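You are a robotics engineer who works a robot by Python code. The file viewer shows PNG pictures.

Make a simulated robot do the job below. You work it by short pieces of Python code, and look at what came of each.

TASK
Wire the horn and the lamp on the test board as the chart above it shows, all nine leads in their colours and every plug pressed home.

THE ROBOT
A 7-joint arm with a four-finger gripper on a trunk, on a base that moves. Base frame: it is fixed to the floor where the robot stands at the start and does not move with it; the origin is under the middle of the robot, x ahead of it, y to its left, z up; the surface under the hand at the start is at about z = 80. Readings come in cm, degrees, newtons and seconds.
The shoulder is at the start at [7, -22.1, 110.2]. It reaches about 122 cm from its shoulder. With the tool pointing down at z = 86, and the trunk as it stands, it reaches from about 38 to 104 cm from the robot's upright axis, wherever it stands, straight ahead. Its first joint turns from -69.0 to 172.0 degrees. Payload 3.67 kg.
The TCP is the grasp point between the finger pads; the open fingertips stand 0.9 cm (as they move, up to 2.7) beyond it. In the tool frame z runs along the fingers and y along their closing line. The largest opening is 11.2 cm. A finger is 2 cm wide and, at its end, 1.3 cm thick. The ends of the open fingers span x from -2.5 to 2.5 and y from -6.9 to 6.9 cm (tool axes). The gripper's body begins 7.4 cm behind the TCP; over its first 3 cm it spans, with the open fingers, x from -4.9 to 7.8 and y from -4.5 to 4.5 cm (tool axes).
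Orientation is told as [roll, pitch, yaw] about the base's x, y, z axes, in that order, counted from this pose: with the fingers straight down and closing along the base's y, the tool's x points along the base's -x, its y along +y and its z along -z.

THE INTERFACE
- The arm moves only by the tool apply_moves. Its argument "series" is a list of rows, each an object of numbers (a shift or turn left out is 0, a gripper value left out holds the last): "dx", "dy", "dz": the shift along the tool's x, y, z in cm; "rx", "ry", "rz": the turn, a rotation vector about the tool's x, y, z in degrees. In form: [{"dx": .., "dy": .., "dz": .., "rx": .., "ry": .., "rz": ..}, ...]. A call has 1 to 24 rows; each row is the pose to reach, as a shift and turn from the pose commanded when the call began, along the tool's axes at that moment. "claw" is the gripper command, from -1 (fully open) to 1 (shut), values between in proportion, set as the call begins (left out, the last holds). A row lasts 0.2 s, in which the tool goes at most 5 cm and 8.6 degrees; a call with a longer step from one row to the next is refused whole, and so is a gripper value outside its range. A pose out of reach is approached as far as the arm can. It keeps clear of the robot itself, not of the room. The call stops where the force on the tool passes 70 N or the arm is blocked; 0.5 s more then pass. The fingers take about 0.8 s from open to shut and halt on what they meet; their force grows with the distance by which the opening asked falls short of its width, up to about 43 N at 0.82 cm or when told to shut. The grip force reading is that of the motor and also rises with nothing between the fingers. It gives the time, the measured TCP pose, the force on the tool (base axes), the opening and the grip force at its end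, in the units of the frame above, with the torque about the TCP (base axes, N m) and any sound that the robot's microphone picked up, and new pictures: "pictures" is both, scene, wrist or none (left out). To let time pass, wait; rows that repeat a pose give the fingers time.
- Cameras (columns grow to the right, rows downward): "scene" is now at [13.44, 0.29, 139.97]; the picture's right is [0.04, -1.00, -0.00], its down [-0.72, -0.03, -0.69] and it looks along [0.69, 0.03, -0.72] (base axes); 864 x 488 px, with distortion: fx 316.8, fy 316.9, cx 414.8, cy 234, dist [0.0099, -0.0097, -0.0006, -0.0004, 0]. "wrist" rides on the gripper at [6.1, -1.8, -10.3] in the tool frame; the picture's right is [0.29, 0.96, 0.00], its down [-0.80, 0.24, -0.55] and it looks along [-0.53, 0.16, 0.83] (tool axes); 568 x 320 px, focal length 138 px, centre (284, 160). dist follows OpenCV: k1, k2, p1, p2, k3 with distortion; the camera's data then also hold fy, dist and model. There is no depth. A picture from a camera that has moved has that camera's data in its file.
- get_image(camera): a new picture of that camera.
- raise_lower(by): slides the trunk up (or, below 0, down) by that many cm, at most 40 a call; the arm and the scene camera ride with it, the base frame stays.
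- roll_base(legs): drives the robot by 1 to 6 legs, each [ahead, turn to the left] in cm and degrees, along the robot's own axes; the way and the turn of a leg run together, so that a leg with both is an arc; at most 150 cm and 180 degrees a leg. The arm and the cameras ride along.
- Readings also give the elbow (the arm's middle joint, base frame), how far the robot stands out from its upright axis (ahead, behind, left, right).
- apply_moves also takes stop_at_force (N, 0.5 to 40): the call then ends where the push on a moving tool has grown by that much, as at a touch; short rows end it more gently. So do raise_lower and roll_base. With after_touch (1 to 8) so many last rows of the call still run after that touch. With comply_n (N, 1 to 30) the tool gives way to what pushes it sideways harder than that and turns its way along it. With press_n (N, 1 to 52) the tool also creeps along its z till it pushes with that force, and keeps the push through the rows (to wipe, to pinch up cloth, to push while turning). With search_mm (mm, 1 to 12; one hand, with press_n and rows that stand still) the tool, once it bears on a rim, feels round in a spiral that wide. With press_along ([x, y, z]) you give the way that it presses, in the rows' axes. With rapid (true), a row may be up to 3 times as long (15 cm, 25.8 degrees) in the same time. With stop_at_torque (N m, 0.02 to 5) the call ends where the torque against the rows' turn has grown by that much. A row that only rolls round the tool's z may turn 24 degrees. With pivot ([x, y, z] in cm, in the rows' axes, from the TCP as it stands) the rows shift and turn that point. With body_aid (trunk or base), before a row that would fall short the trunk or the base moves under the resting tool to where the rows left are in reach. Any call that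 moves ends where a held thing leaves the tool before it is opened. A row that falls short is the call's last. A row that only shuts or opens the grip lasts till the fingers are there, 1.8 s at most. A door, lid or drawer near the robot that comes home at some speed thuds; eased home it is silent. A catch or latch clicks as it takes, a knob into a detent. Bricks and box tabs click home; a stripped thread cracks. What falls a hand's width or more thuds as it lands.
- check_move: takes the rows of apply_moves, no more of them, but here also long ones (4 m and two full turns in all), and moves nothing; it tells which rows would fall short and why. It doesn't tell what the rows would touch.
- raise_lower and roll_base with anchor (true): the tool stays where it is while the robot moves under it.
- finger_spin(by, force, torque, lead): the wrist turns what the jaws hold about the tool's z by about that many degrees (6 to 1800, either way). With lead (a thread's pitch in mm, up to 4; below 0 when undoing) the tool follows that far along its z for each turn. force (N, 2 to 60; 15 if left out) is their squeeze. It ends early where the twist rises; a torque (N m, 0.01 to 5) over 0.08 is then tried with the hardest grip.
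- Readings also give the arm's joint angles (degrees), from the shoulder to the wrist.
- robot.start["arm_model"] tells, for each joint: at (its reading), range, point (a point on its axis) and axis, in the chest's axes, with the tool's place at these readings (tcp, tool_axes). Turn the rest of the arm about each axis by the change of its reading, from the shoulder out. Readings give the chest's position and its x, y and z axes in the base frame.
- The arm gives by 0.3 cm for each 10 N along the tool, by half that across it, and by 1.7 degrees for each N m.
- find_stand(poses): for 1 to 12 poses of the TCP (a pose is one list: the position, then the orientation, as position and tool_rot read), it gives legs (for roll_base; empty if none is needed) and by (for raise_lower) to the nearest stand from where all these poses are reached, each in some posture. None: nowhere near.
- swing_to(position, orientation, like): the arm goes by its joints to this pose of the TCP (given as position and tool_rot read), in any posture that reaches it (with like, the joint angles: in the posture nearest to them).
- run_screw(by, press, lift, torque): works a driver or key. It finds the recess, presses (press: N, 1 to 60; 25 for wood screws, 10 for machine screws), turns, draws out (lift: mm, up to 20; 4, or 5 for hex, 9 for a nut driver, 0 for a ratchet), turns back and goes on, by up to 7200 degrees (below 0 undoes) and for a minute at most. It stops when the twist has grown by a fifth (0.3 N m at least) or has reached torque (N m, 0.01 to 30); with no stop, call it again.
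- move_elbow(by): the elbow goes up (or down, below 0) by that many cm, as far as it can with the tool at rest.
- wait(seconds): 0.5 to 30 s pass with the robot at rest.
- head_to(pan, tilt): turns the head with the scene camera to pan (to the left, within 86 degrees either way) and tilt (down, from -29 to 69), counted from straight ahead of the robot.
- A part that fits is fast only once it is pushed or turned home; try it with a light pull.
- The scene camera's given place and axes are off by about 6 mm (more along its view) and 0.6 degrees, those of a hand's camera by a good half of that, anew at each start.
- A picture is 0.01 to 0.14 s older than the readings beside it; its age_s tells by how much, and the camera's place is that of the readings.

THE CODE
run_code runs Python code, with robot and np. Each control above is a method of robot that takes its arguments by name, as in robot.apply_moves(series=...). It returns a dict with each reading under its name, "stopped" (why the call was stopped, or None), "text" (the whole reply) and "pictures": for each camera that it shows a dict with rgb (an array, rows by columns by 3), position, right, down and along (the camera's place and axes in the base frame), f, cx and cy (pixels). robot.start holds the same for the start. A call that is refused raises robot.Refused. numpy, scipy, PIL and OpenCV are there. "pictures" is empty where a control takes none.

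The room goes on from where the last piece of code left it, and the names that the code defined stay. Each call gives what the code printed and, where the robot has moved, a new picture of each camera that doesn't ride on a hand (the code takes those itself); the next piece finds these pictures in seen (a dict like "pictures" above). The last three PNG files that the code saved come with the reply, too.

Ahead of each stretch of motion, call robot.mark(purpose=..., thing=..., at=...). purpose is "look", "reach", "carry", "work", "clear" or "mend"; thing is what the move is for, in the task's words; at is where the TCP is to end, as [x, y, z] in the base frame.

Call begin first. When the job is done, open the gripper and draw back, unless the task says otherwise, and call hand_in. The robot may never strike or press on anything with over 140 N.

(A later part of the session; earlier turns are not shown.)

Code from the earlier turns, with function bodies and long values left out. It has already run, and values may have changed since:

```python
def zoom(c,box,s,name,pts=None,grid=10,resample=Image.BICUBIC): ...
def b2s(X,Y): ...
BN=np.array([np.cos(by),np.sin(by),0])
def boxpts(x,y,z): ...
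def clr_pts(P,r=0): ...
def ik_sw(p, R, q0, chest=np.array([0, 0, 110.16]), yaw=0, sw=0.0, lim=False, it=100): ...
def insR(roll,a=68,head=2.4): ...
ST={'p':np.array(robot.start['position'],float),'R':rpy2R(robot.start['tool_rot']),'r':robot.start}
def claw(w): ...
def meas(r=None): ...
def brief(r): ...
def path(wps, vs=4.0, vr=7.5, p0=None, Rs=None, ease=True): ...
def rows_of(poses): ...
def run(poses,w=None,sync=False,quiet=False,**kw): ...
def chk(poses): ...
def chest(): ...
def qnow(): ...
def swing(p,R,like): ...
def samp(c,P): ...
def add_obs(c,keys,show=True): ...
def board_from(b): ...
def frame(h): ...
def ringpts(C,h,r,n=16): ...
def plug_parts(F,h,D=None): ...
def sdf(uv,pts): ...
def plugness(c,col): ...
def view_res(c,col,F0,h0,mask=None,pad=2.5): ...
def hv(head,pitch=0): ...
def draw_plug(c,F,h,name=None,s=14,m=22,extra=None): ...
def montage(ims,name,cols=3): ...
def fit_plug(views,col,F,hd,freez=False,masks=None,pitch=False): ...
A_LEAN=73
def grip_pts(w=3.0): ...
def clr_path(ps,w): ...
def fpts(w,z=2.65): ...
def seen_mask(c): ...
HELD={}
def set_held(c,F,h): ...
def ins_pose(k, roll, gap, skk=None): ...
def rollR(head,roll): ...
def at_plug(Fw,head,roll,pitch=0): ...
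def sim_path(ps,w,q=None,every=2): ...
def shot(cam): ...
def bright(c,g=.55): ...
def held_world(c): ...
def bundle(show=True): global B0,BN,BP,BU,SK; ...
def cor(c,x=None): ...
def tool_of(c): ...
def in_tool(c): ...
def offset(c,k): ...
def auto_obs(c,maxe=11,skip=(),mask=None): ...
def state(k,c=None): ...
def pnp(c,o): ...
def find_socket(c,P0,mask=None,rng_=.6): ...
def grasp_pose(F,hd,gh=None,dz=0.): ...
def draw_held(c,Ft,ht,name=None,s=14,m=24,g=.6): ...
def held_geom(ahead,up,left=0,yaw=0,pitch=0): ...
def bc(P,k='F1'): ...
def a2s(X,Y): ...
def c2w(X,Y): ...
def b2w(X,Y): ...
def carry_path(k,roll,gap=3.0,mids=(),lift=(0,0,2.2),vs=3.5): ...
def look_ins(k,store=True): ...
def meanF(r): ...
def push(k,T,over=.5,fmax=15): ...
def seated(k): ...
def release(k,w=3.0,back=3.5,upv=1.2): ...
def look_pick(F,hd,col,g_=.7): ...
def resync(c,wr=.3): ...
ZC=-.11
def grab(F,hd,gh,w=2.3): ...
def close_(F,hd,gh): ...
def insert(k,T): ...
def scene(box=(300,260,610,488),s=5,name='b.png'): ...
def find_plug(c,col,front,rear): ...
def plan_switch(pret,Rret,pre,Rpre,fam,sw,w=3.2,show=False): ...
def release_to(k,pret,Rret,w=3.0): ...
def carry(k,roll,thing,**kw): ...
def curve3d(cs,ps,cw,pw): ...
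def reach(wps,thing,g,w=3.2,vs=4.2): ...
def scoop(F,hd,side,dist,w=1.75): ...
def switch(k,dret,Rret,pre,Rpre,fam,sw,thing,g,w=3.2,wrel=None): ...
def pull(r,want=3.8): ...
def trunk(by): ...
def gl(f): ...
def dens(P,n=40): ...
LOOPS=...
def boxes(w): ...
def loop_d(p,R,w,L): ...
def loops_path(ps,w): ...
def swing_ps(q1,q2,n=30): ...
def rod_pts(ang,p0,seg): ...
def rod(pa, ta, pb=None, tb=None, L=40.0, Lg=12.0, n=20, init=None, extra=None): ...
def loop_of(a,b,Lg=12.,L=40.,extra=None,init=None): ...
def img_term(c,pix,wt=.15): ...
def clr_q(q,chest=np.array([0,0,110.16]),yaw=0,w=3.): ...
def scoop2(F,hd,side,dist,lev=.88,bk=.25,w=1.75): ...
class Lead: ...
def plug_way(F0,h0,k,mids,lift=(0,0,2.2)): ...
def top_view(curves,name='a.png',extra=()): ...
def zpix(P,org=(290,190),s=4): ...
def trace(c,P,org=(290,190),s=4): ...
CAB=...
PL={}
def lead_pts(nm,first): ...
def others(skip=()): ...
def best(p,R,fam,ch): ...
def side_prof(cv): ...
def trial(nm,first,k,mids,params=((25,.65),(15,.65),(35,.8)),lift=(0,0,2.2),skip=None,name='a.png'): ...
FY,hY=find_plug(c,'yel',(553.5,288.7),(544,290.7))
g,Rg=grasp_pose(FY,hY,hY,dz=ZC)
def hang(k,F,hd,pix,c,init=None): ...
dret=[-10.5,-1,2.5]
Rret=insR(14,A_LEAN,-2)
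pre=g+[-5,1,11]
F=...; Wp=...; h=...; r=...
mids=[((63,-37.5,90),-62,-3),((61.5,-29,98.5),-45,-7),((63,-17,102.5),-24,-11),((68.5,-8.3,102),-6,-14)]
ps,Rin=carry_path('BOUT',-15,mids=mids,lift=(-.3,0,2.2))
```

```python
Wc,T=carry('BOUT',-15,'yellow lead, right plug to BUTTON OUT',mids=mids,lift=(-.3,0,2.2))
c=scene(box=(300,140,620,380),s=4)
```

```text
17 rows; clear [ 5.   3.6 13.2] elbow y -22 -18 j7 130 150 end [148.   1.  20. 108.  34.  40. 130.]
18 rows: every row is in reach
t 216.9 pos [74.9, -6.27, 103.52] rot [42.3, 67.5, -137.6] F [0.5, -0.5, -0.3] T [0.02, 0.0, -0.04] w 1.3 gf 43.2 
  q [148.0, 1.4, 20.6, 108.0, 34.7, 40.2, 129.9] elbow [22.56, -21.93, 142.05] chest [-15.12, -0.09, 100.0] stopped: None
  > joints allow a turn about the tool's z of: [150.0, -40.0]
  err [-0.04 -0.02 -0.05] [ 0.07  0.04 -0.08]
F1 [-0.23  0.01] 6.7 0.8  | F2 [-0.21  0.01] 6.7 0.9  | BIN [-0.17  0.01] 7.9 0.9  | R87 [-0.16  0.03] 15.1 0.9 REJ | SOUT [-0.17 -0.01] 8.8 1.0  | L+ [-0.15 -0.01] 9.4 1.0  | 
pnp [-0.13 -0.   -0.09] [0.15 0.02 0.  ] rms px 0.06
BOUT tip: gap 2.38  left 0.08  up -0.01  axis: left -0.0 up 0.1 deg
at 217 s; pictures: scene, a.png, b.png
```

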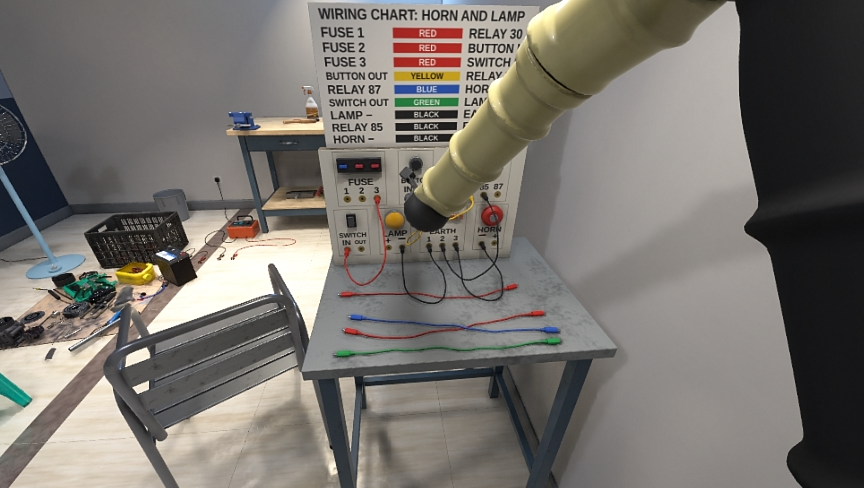

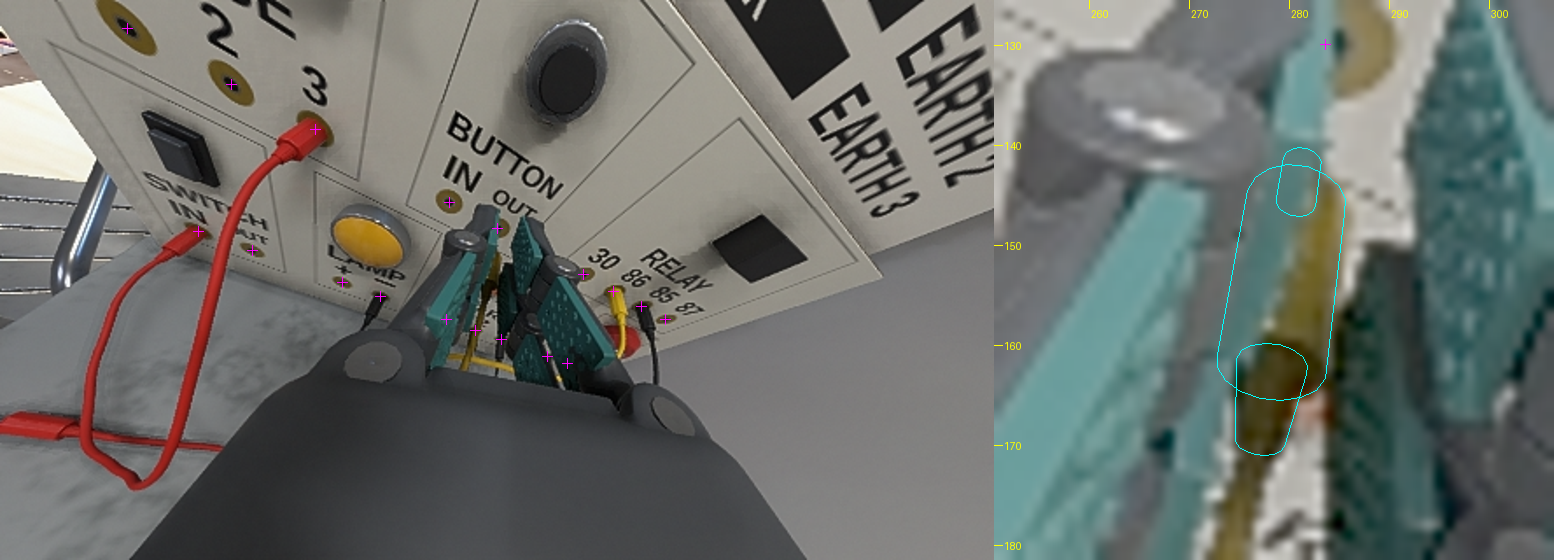

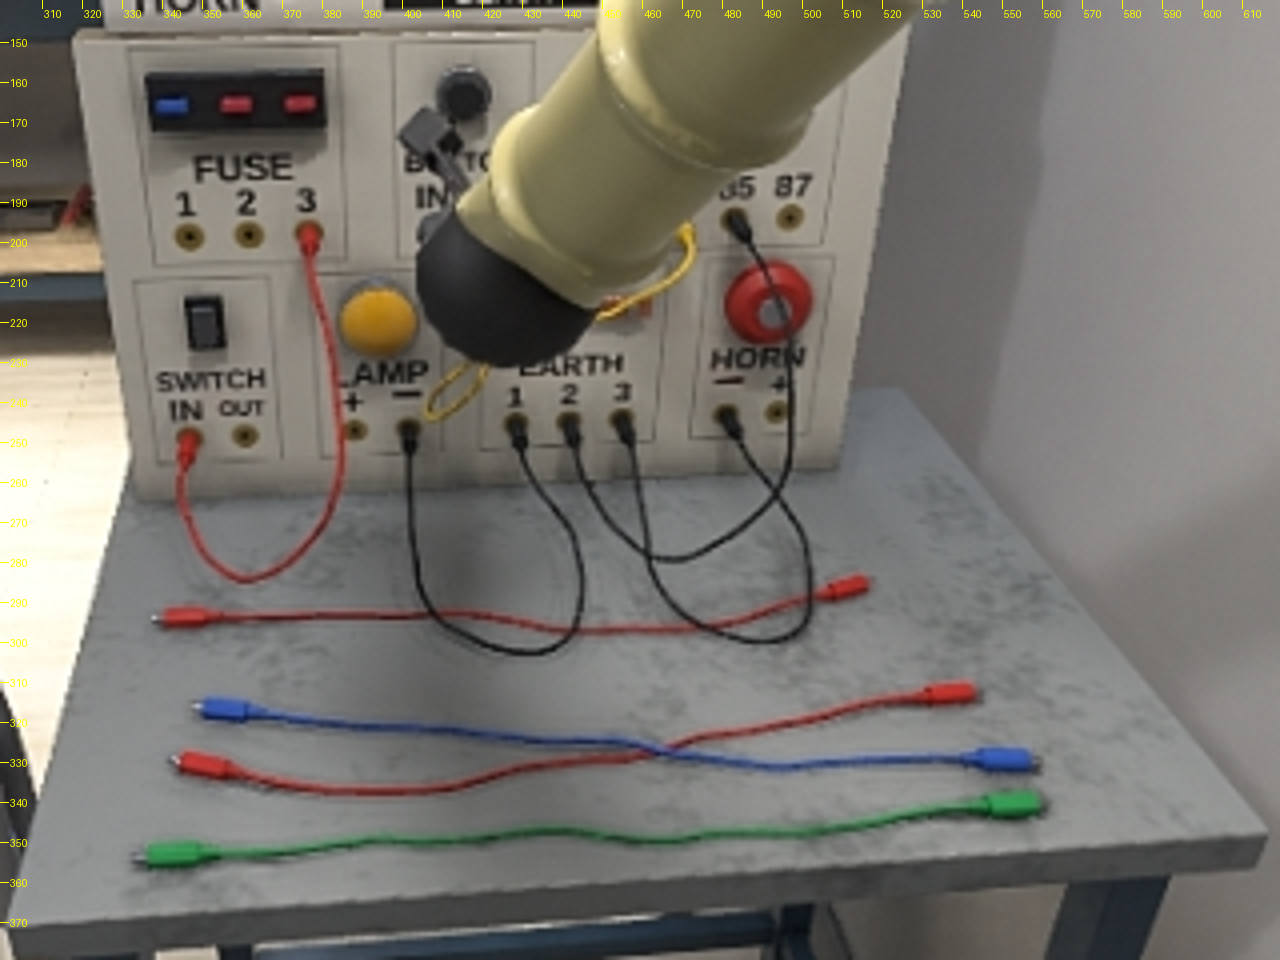

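```python
ok=insert('BOUT',T)
c=scene(box=(300,140,620,380),s=4)
```

```text
t 220.6 pos [77.93, -6.13, 103.61] rot [41.5, 67.1, -138.5] F [-3.5, -1.1, 2.4] T [0.01, -0.01, -0.01] w 1.3 gf 42.8 
  q [145.9, 0.7, 19.8, 103.4, 36.0, 37.4, 128.2] elbow [24.11, -21.44, 141.28] chest [-15.15, -0.09, 100.05] stopped: stopped in row 14: the force on the tool changed by as much as was asked; the commanded pose now lies on the row's line, as far along as the tool got
  > joints allow a turn about the tool's z of: [150.0, -40.0]
  > heard: snap
  > stopped in row 14: the force on the tool changed by as much as was asked; the commanded pose now lies on the row's line, as far along as the tool got
  err [-0.59  0.05  0.03] [ 0.04  0.54 -0.24]
pull N 4.6 [] None
F1 [-0.1   0.03] 7.6 0.8  | F2 [-0.08  0.04] 7.3 0.9  | BIN [-0.02  0.05] 8.8 0.7  | R87 [0.09 0.07] 15.7 1.0 REJ | SOUT [-0.05  0.1 ] 9.8 1.0  | L+ [-0.02  0.07] 9.6 1.0  | 
pnp [-0.01  0.05 -0.07] [0.07 0.04 0.  ] rms px 0.08
BOUT tip: gap -0.67  left 0.05  up 0.02  axis: left -0.1 up -0.0 deg
socket from finger corner: ahead,left,up [ 1.93 -0.05  0.73]
SEATED
at 222 s; pictures: scene, a.png, b.png
```

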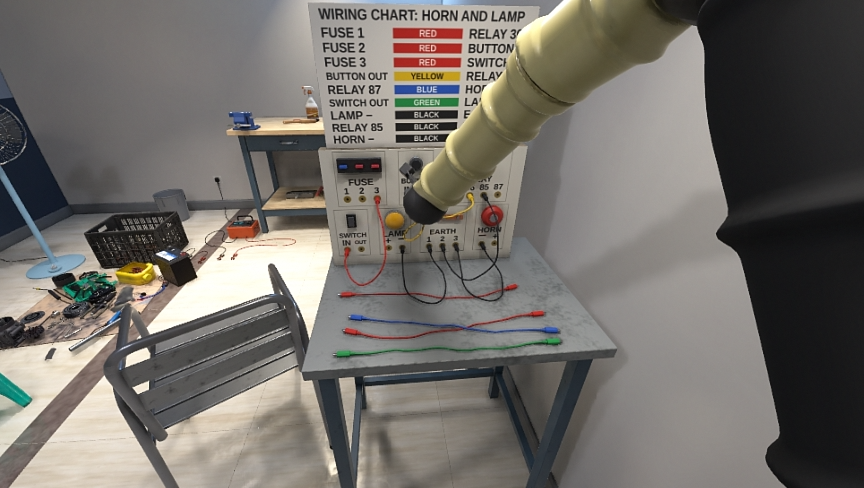

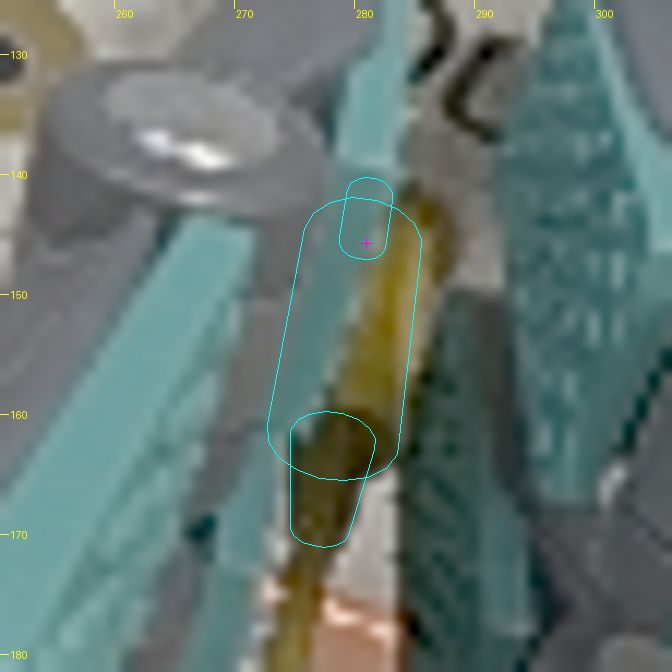

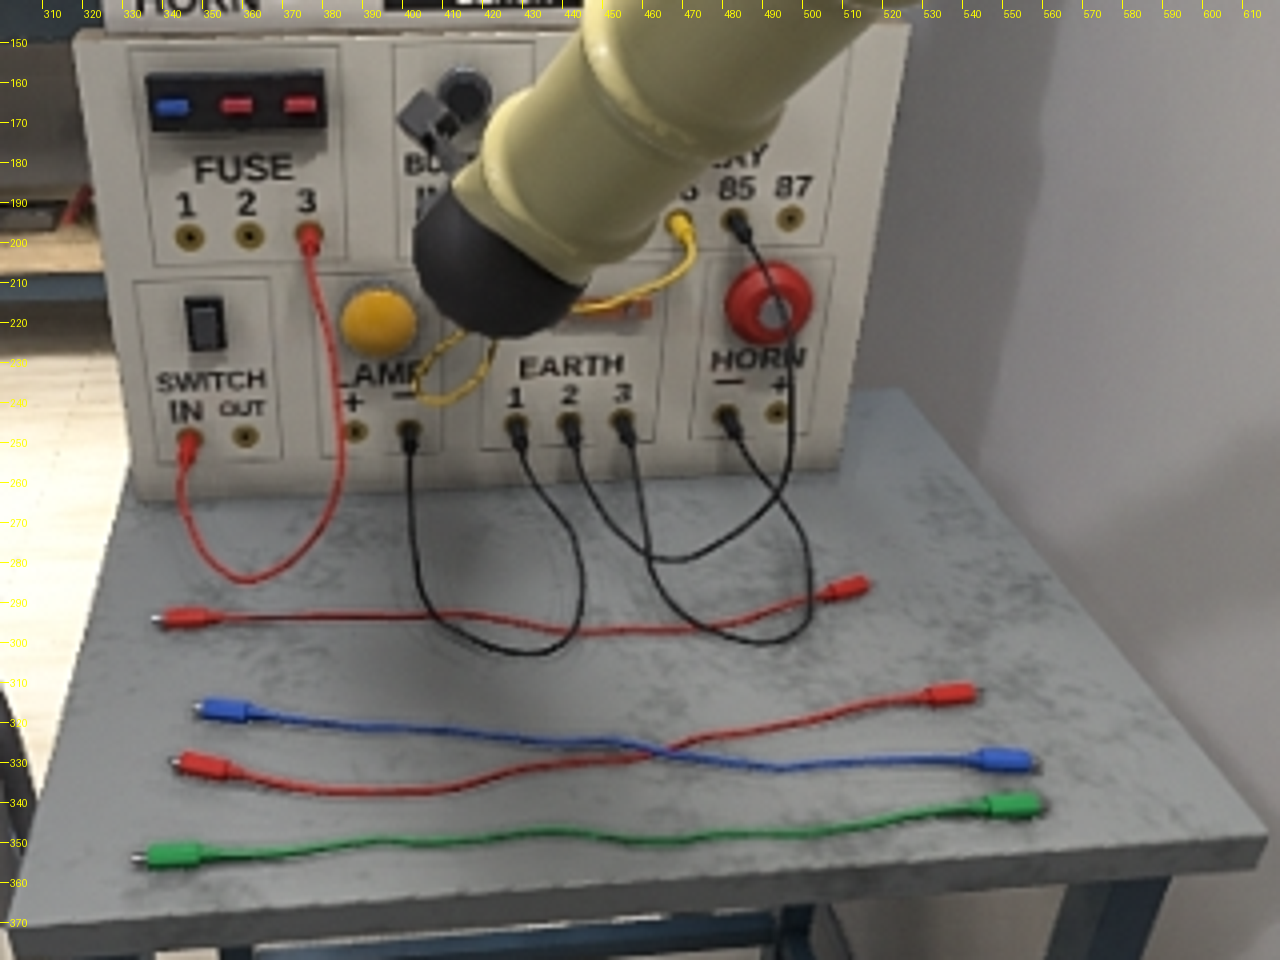

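```python
del LOOPS['yel']; CAB.pop('yel')
for f,k,ros in (('B','L+',(-5,5,15,25)),('A','SOUT',(25,35,45,55))):
    for ro in ros:
        p_,R_=ins_pose(k,ro,0); print(k,f,ro,best(p_,R_,f,chest()),best(p_,R_,f,chest()-[0,0,10]))
mG=[((53,-33,87.5),-75,0),((58,-24,92),-50,0),((60.5,-12,92),-25,3),((64,-3,88.5),-6,8),((71.5,0,86),4,10)]
ps_,cv=trial('green','R','L+',mG,params=((25,.65),(15,.65),(25,.45),(35,.8)))
```

```text
L+ B -5 (np.float64(18.02195572130893), np.int64(2)) (np.float64(20.19688599140129), np.int64(2))
L+ B 5 (np.float64(14.816840862027448), np.int64(7)) (np.float64(21.15594471751325), np.int64(2))
L+ B 15 (np.float64(1.6794753772367415), np.int64(7)) (np.float64(7.869886881827085), np.int64(7))
L+ B 25 (np.float64(-11.646438841877085), np.int64(7)) (np.float64(-6.559980810588314), np.int64(7))
SOUT A 25 (np.float64(1.7479865943924615), np.int64(2)) (np.float64(4.30076217938004), np.int64(2))
SOUT A 35 (np.float64(9.412950260174824), np.int64(2)) (np.float64(10.796322663094685), np.int64(7))
SOUT A 45 (np.float64(16.806864755272894), np.int64(2)) (np.float64(13.341438829997259), np.int64(7))
SOUT A 55 (np.float64(17.23831865013782), np.int64(2)) (np.float64(19.449798088135893), np.int64(2))
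25 0.65 (array([46.5, 13.4, 80.8]), 96, 1) [(5.8, -0.0, 0.4), (8.0, -0.3, 0.3), (10.2, -0.8, 0.2), (12.2, -1.7, 0.2), (14.0, -3.0, 0.2), (15.5, -4.7, 0.2), (16.5, -6.7, 0.2)]
15 0.65 (array([46.1, 13.9, 80.8]), 99, 2) [(5.8, -0.0, 0.4), (8.0, -0.2, 0.3), (10.2, -0.7, 0.2), (12.3, -1.5, 0.2), (14.1, -2.7, 0.2), (15.7, -4.3, 0.2), (16.8, -6.3, 0.2)]
25 0.45 (array([46.1, 15. , 80.8]), 99, 1) [(5.8, -0.0, 0.4), (8.0, -0.2, 0.3), (10.2, -0.7, 0.2), (12.3, -1.5, 0.2), (14.2, -2.6, 0.2), (15.8, -4.2, 0.2), (17.1, -6.0, 0.2)]
35 0.8 (array([46.8, 13.2, 80.8]), 92, 1) [(5.8, -0.1, 0.4), (8.0, -0.4, 0.3), (10.1, -1.1, 0.2), (12.1, -2.1, 0.2), (13.7, -3.6, 0.2), (15.0, -5.5, 0.2), (15.7, -7.6, 0.2)]
at 222 s; pictures: a.png
```

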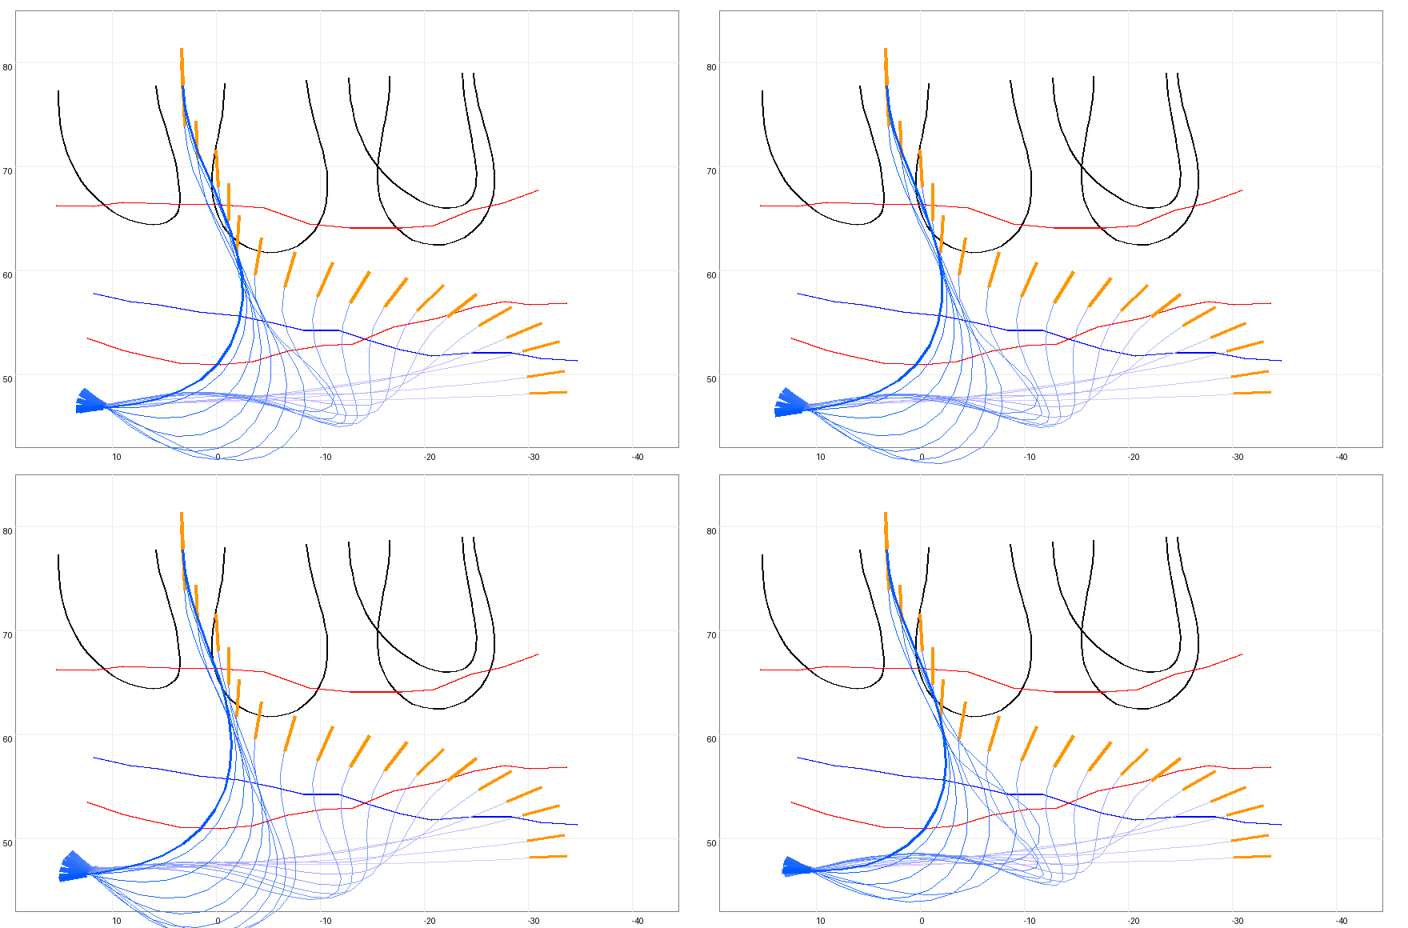

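```python
FG,hG=PL['greenR']; g,Rg=grasp_pose(FG,hG,hG,dz=ZC)
pa_=ST['p'].copy(); Ra=ST['R']
wps=[(pa_-BN*2.4+Ra[:,0]*1.0,Ra),(np.array([66.,-7.5,106]),insR(-12,A_LEAN,-10)),(np.array([54.,-19,99]),insR(-5,A_LEAN,-50)),(g+[.6,1.5,6],insR(0,A_LEAN,-83)),(g+[0,0,1.7],Rg)]
ps=[(pa_,Ra)]+path(wps,vs=4.2); q=sim_path(ps+[(g,Rg)],2.6,every=2); print(loops_path(ps,2.6)); ck=chk(ps+[(g,Rg)])
```

```text
0 [ 77.9  -6.1 103.6] [146.   1.  20. 103.  36.  38. 128.] True grip [19.6  0.6 42.1] arm [24.8 17.8 23.3] elb [ 24. -22. 141.]
2 [ 72.1  -6.2 105.3] [152.  -1.  21. 111.  43.  42. 130.] True grip [21.4  5.6 42.6] arm [26.5 23.5 23.3] elb [ 19. -20. 144.]
4 [ 64.8  -8.  105.9] [158.  -5.  22. 118.  55.  48. 132.] True grip [22.1 11.4 41.5] arm [27.  30.2 23.3] elb [ 14. -17. 147.]
6 [ 59.9 -11.5 104.2] [160.  -8.  22. 122.  68.  56. 136.] True grip [20.5 17.  38. ] arm [25.2 33.2 23.3] elb [ 13. -14. 147.]
8 [ 56.  -16.1 101.1] [158. -10.  21. 124.  78.  63. 141.] True grip [17.5 20.6 32.9] arm [22.2 34.2 23.3] elb [ 14. -12. 146.]
10 [ 53.  -20.5  97.9] [155. -11.  19. 125.  88.  68. 146.] True grip [14.3 23.1 28.4] arm [19.1 33.5 23.3] elb [ 17. -11. 145.]
12 [ 50.5 -24.8  94.2] [150. -11.  15. 123.  96.  73. 152.] True grip [10.7 25.2 24.2] arm [15.3 31.3 23.3] elb [ 20. -11. 142.]
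14 [ 48.7 -28.5  89.3] [143. -10.  11. 120. 105.  76. 157.] True grip [ 5.9 27.3 20.9] arm [10.5 28.4 23.3] elb [ 25. -12. 139.]
16 [ 48.1 -30.   85. ] [138. -10.   9. 119. 106.  76. 161.] True grip [ 1.6 27.6 19.6] arm [ 6.3 28.  23.3] elb [ 29. -12. 136.]
17 [ 48.1 -30.   83.3] [136. -11.   9. 118. 106.  76. 162.] True grip [-0.1 27.7 19.6] arm [ 4.6 28.2 23.3] elb [ 30. -12. 135.]
{'SIN-F3': (np.float64(7.2), 0), 'E2-R85': (np.float64(12.3), 10), 'H--E3': (np.float64(10.4), 16), 'L--E1': (np.float64(12.7), 16)}
18 rows: every row is in reach
at 222 s; pictures: scene
```

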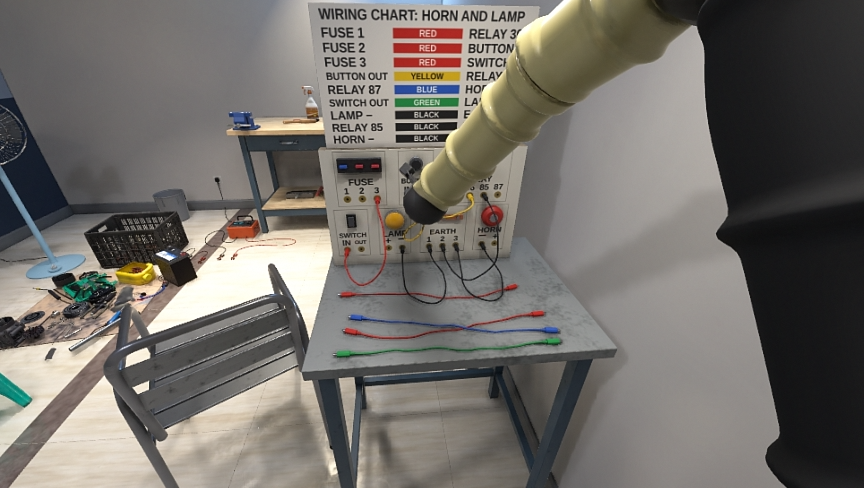

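```python
robot.mark(purpose='clear',thing='plug in BUTTON OUT',at=ps[3][0].tolist())
r=run(ps[:1],w=2.6,quiet=True)
robot.mark(purpose='reach',thing='green lead, right plug',at=g.tolist())
r=run(ps[1:])
Wp,F,h=look_pick(FG,hG,'green')
c=scene(box=(300,140,620,380),s=4)
```

```text
t 227.0 pos [47.95, -30.1, 84.89] rot [-0.3, 73.2, 92.3] F [0.7, -0.6, 0.2] T [0.02, 0.0, 0.03] w 2.58 gf 0.1 
  q [137.5, -6.9, 11.5, 118.9, 104.2, 79.9, 162.4] elbow [29.55, -15.14, 135.41] chest [-15.13, -0.08, 100.04] stopped: None
  > joints allow a turn about the tool's z of: [10.0, -330.0]
  err [-0.14 -0.08 -0.1 ] [-0.2  -0.1  -0.05]

plug [ 47.91 -34.05  80.79] -90.0 moved [-0.35 -0.33  0.  ]
tool-cmd [-0.17 -0.03 -0.16] read-cmd [-0.14 -0.08 -0.1 ]
at 227 s; pictures: scene, a.png, b.png
```

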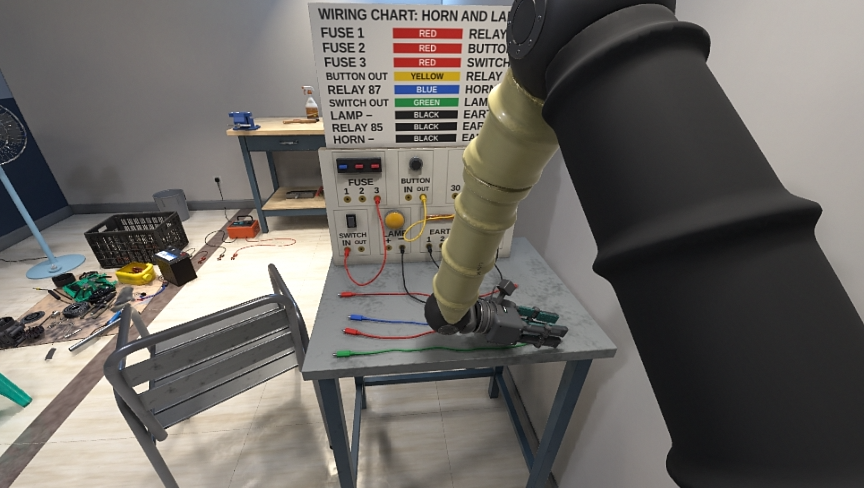

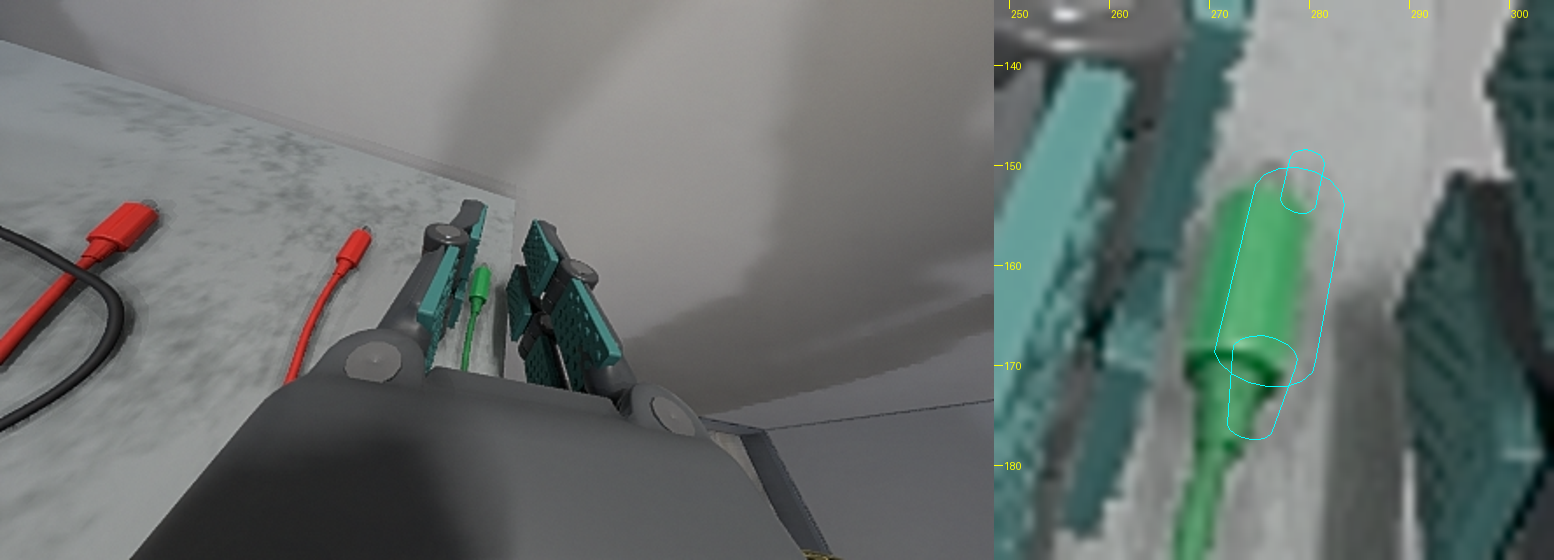

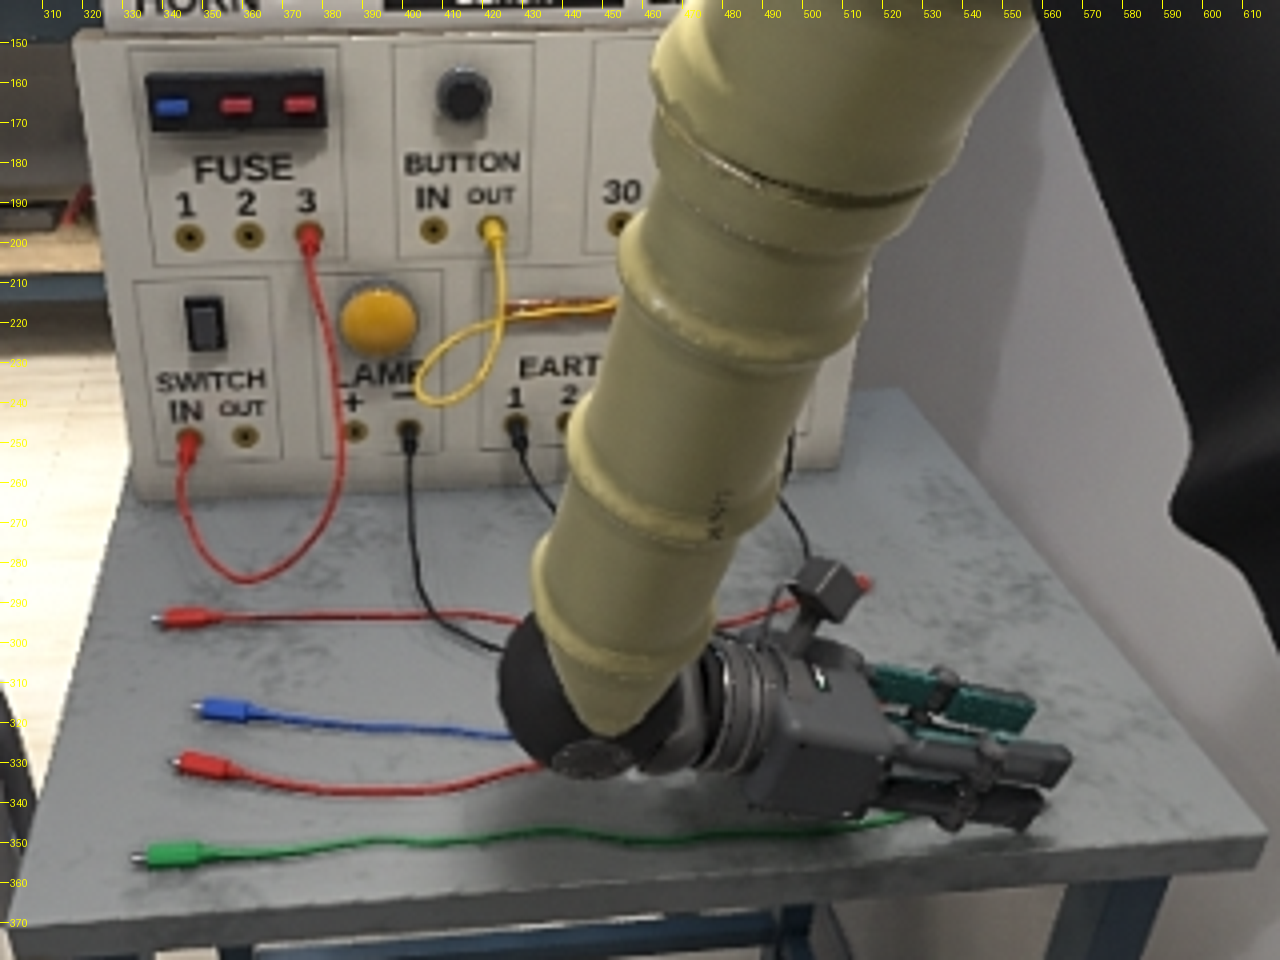

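```python
F,h=fit_plug([Wp],'green',FG,hG); print(F,h)
draw_plug(bright(Wp,.7),F,hv(h),'a.png',s=14,m=26)
```

```text
[ 48.31 -33.73  80.79] -88.05658558154187
at 227 s; pictures: a.png
```

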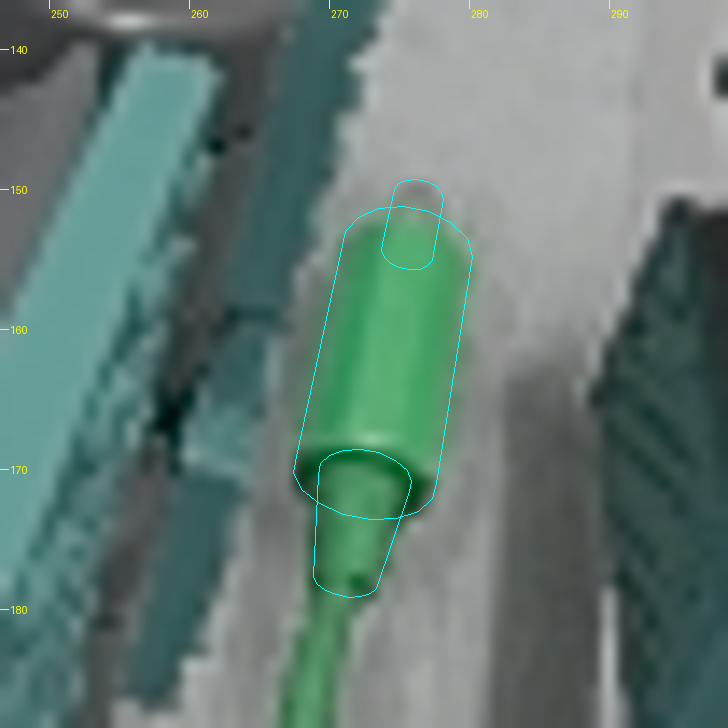

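```python
resync(Wp); Wg=grab(F,h,h,w=1.9)
```

```text
t 228.5 pos [48.08, -29.99, 83.4] rot [-0.3, 73.2, 92.0] F [-0.5, -0.1, 0.3] T [0.0, 0.0, 0.0] w 1.91 gf 0.3 
  q [135.7, -7.2, 11.2, 117.9, 104.4, 79.8, 163.3] elbow [30.56, -14.91, 134.38] chest [-15.12, -0.07, 100.04] stopped: None
  > joints allow a turn about the tool's z of: [10.0, -330.0]
  err [-0.1   0.03  0.11] [-0.2  -0.09  0.34]
t 229.1 pos [48.1, -30.02, 83.37] rot [-0.2, 73.2, 92.0] F [0.1, -0.3, -0.8] T [0.02, 0.0, 0.01] w 1.28 gf 42.9 
  q [135.7, -7.2, 11.2, 117.9, 104.4, 79.8, 163.3] elbow [30.56, -14.91, 134.38] chest [-15.12, -0.08, 100.04] stopped: None
  > mean force: [-0.17, 0.0, 0.22]
  > joints allow a turn about the tool's z of: [10.0, -330.0]
  err [-0.08  0.    0.08] [-0.2  -0.06  0.25]

corner [ 48.27 -31.97  80.14] tool-cmd [ 0.1  -0.08  0.06] ahead 1.76 up 0.65
at 229 s; pictures: scene, a.png
```

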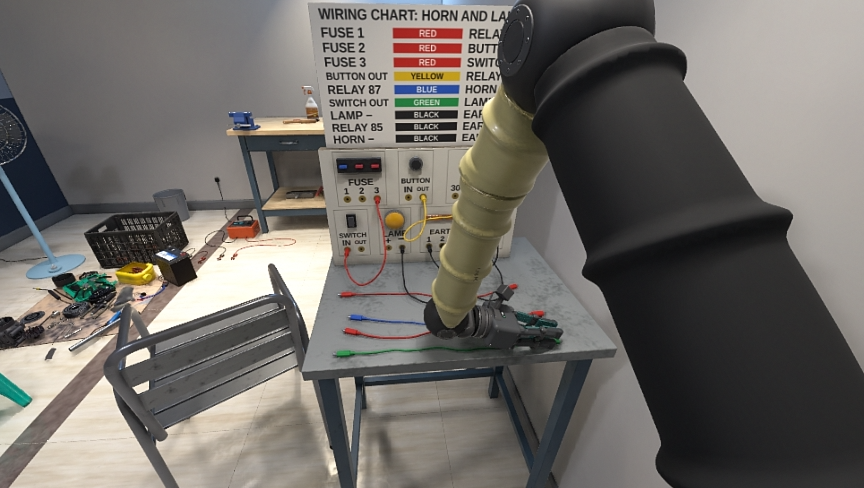

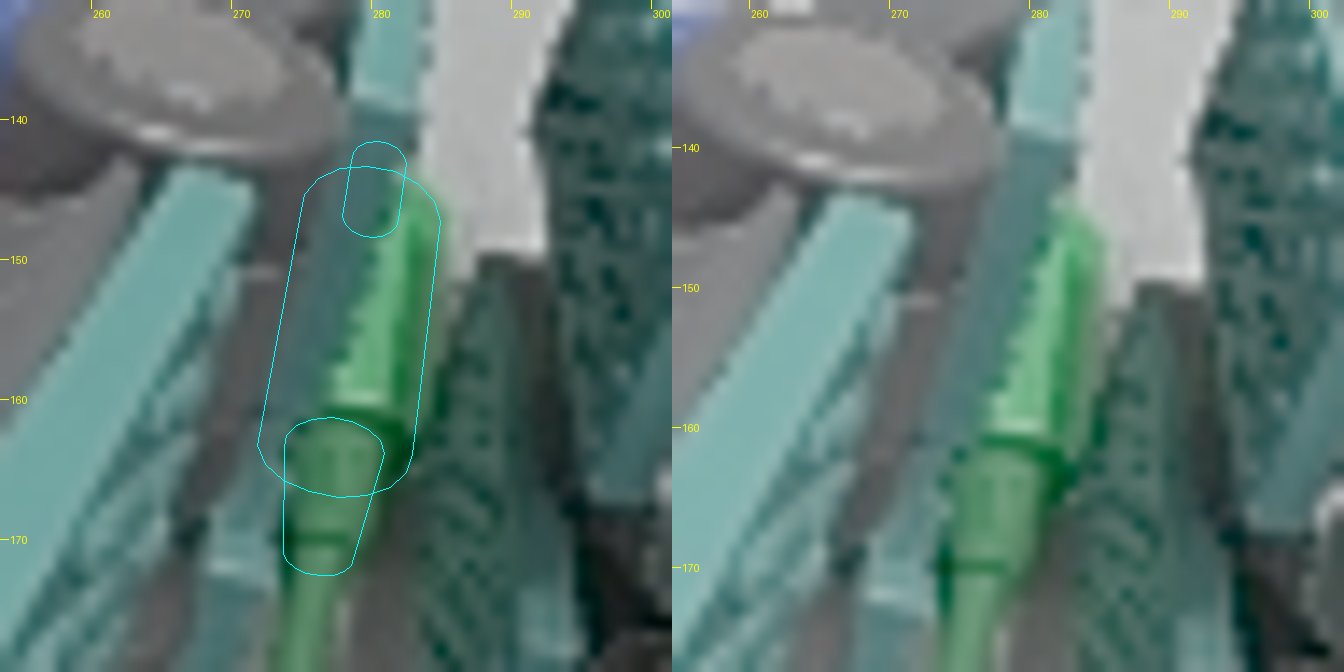

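```python
HELD['F'],HELD['h']=held_geom(1.85,.69,.0)
m1=[((53,-33,87.5),-75,0),((58,-24,91.5),-50,0),((60.5,-12,91),-25,0),((65,-2,87.3),-4,2)]
wps=[(ST['p']+[.3,0,2.2],ST['R'])]+[at_plug(*m) for m in m1]; ps=path(wps,vs=3.5); q=sim_path(ps+[ins_pose('L+',4,3),ins_pose('L+',4,0)],1.3,every=3); print(loops_path(ps,1.3)); ck=chk(ps+[ins_pose('L+',4,3),ins_pose('L+',4,-.5)])
if 'every row' in ck['text']:
    robot.mark(purpose='carry',thing='green lead, right plug to LAMP +',at=ins_pose('L+',4,3)[0].tolist())
    r=run(ps)
    Wm=shot('wrist'); pnp(Wm,auto_obs(Wm)); zoom(Wm,(0,0,568,320),2.5,'a.png')
    c=scene(box=(300,140,620,380),s=4)
```

```text
0 [ 48.4 -30.   85.1] [137.  -7.  12. 118. 105.  80. 161.] True grip [ 1.7 27.2 19.7] arm [ 6.4 27.4 23.3] elb [ 29. -15. 136.]
3 [ 53.3 -28.   91.6] [146.  -7.  13. 122.  89.  73. 155.] True grip [ 8.3 23.3 21.3] arm [12.9 29.6 23.3] elb [ 24. -15. 141.]
6 [ 55.9 -19.7  94. ] [150.  -8.  18. 125.  74.  67. 155.] True grip [10.6 20.5 29.6] arm [15.3 33.  23.3] elb [ 20. -14. 143.]
9 [ 57.1 -10.4  93.5] [151.  -9.  23. 128.  57.  62. 159.] True grip [10.1 20.5 39.4] arm [14.8 35.9 23.3] elb [ 20. -13. 143.]
12 [60.7 -2.7 90.3] [145.  -8.  24. 125.  36.  60. 164.] True grip [ 6.9 14.7 46.4] arm [11.6 33.9 23.3] elb [ 24. -14. 140.]
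15 [77.6  3.  88. ] [133.  -7.  21. 101.  25.  46. 160.] True grip [ 4.5  0.5 50.6] arm [ 9.3 17.  23.3] elb [ 32. -15. 133.]
{'SIN-F3': (np.float64(3.6), 13), 'E2-R85': (np.float64(8.6), 5), 'H--E3': (np.float64(10.1), 0), 'L--E1': (np.float64(5.5), 13)}
16 rows: every row is in reach
t 232.4 pos [61.24, -1.82, 89.87] rot [-7.1, 72.9, 169.0] F [-0.3, 0.4, -0.2] T [0.0, 0.0, 0.04] w 1.28 gf 42.6 
  q [140.0, 1.3, 29.5, 124.8, 32.9, 65.6, 154.2] elbow [27.92, -21.43, 137.89] chest [-15.02, -0.02, 100.1] stopped: None
  > joints allow a turn about the tool's z of: [130.0, -40.0]
  err [-0.    0.01  0.06] [ 0.08 -0.03 -0.21]
R30 [-0.17 -0.08] 5.3 0.8  | R87 [-0.05 -0.06] 37.0 1.0 REJ | SOUT [-0.13 -0.06] 5.7 1.0  | L+ [-0.12 -0.06] 6.8 1.0  | H+ [-0.13 -0.09] 6.4 1.0  | 
pnp [-0.08 -0.05 -0.07] [ 0.02 -0.01 -0.08] rms px 0.06
at 232 s; pictures: scene, a.png, b.png
```

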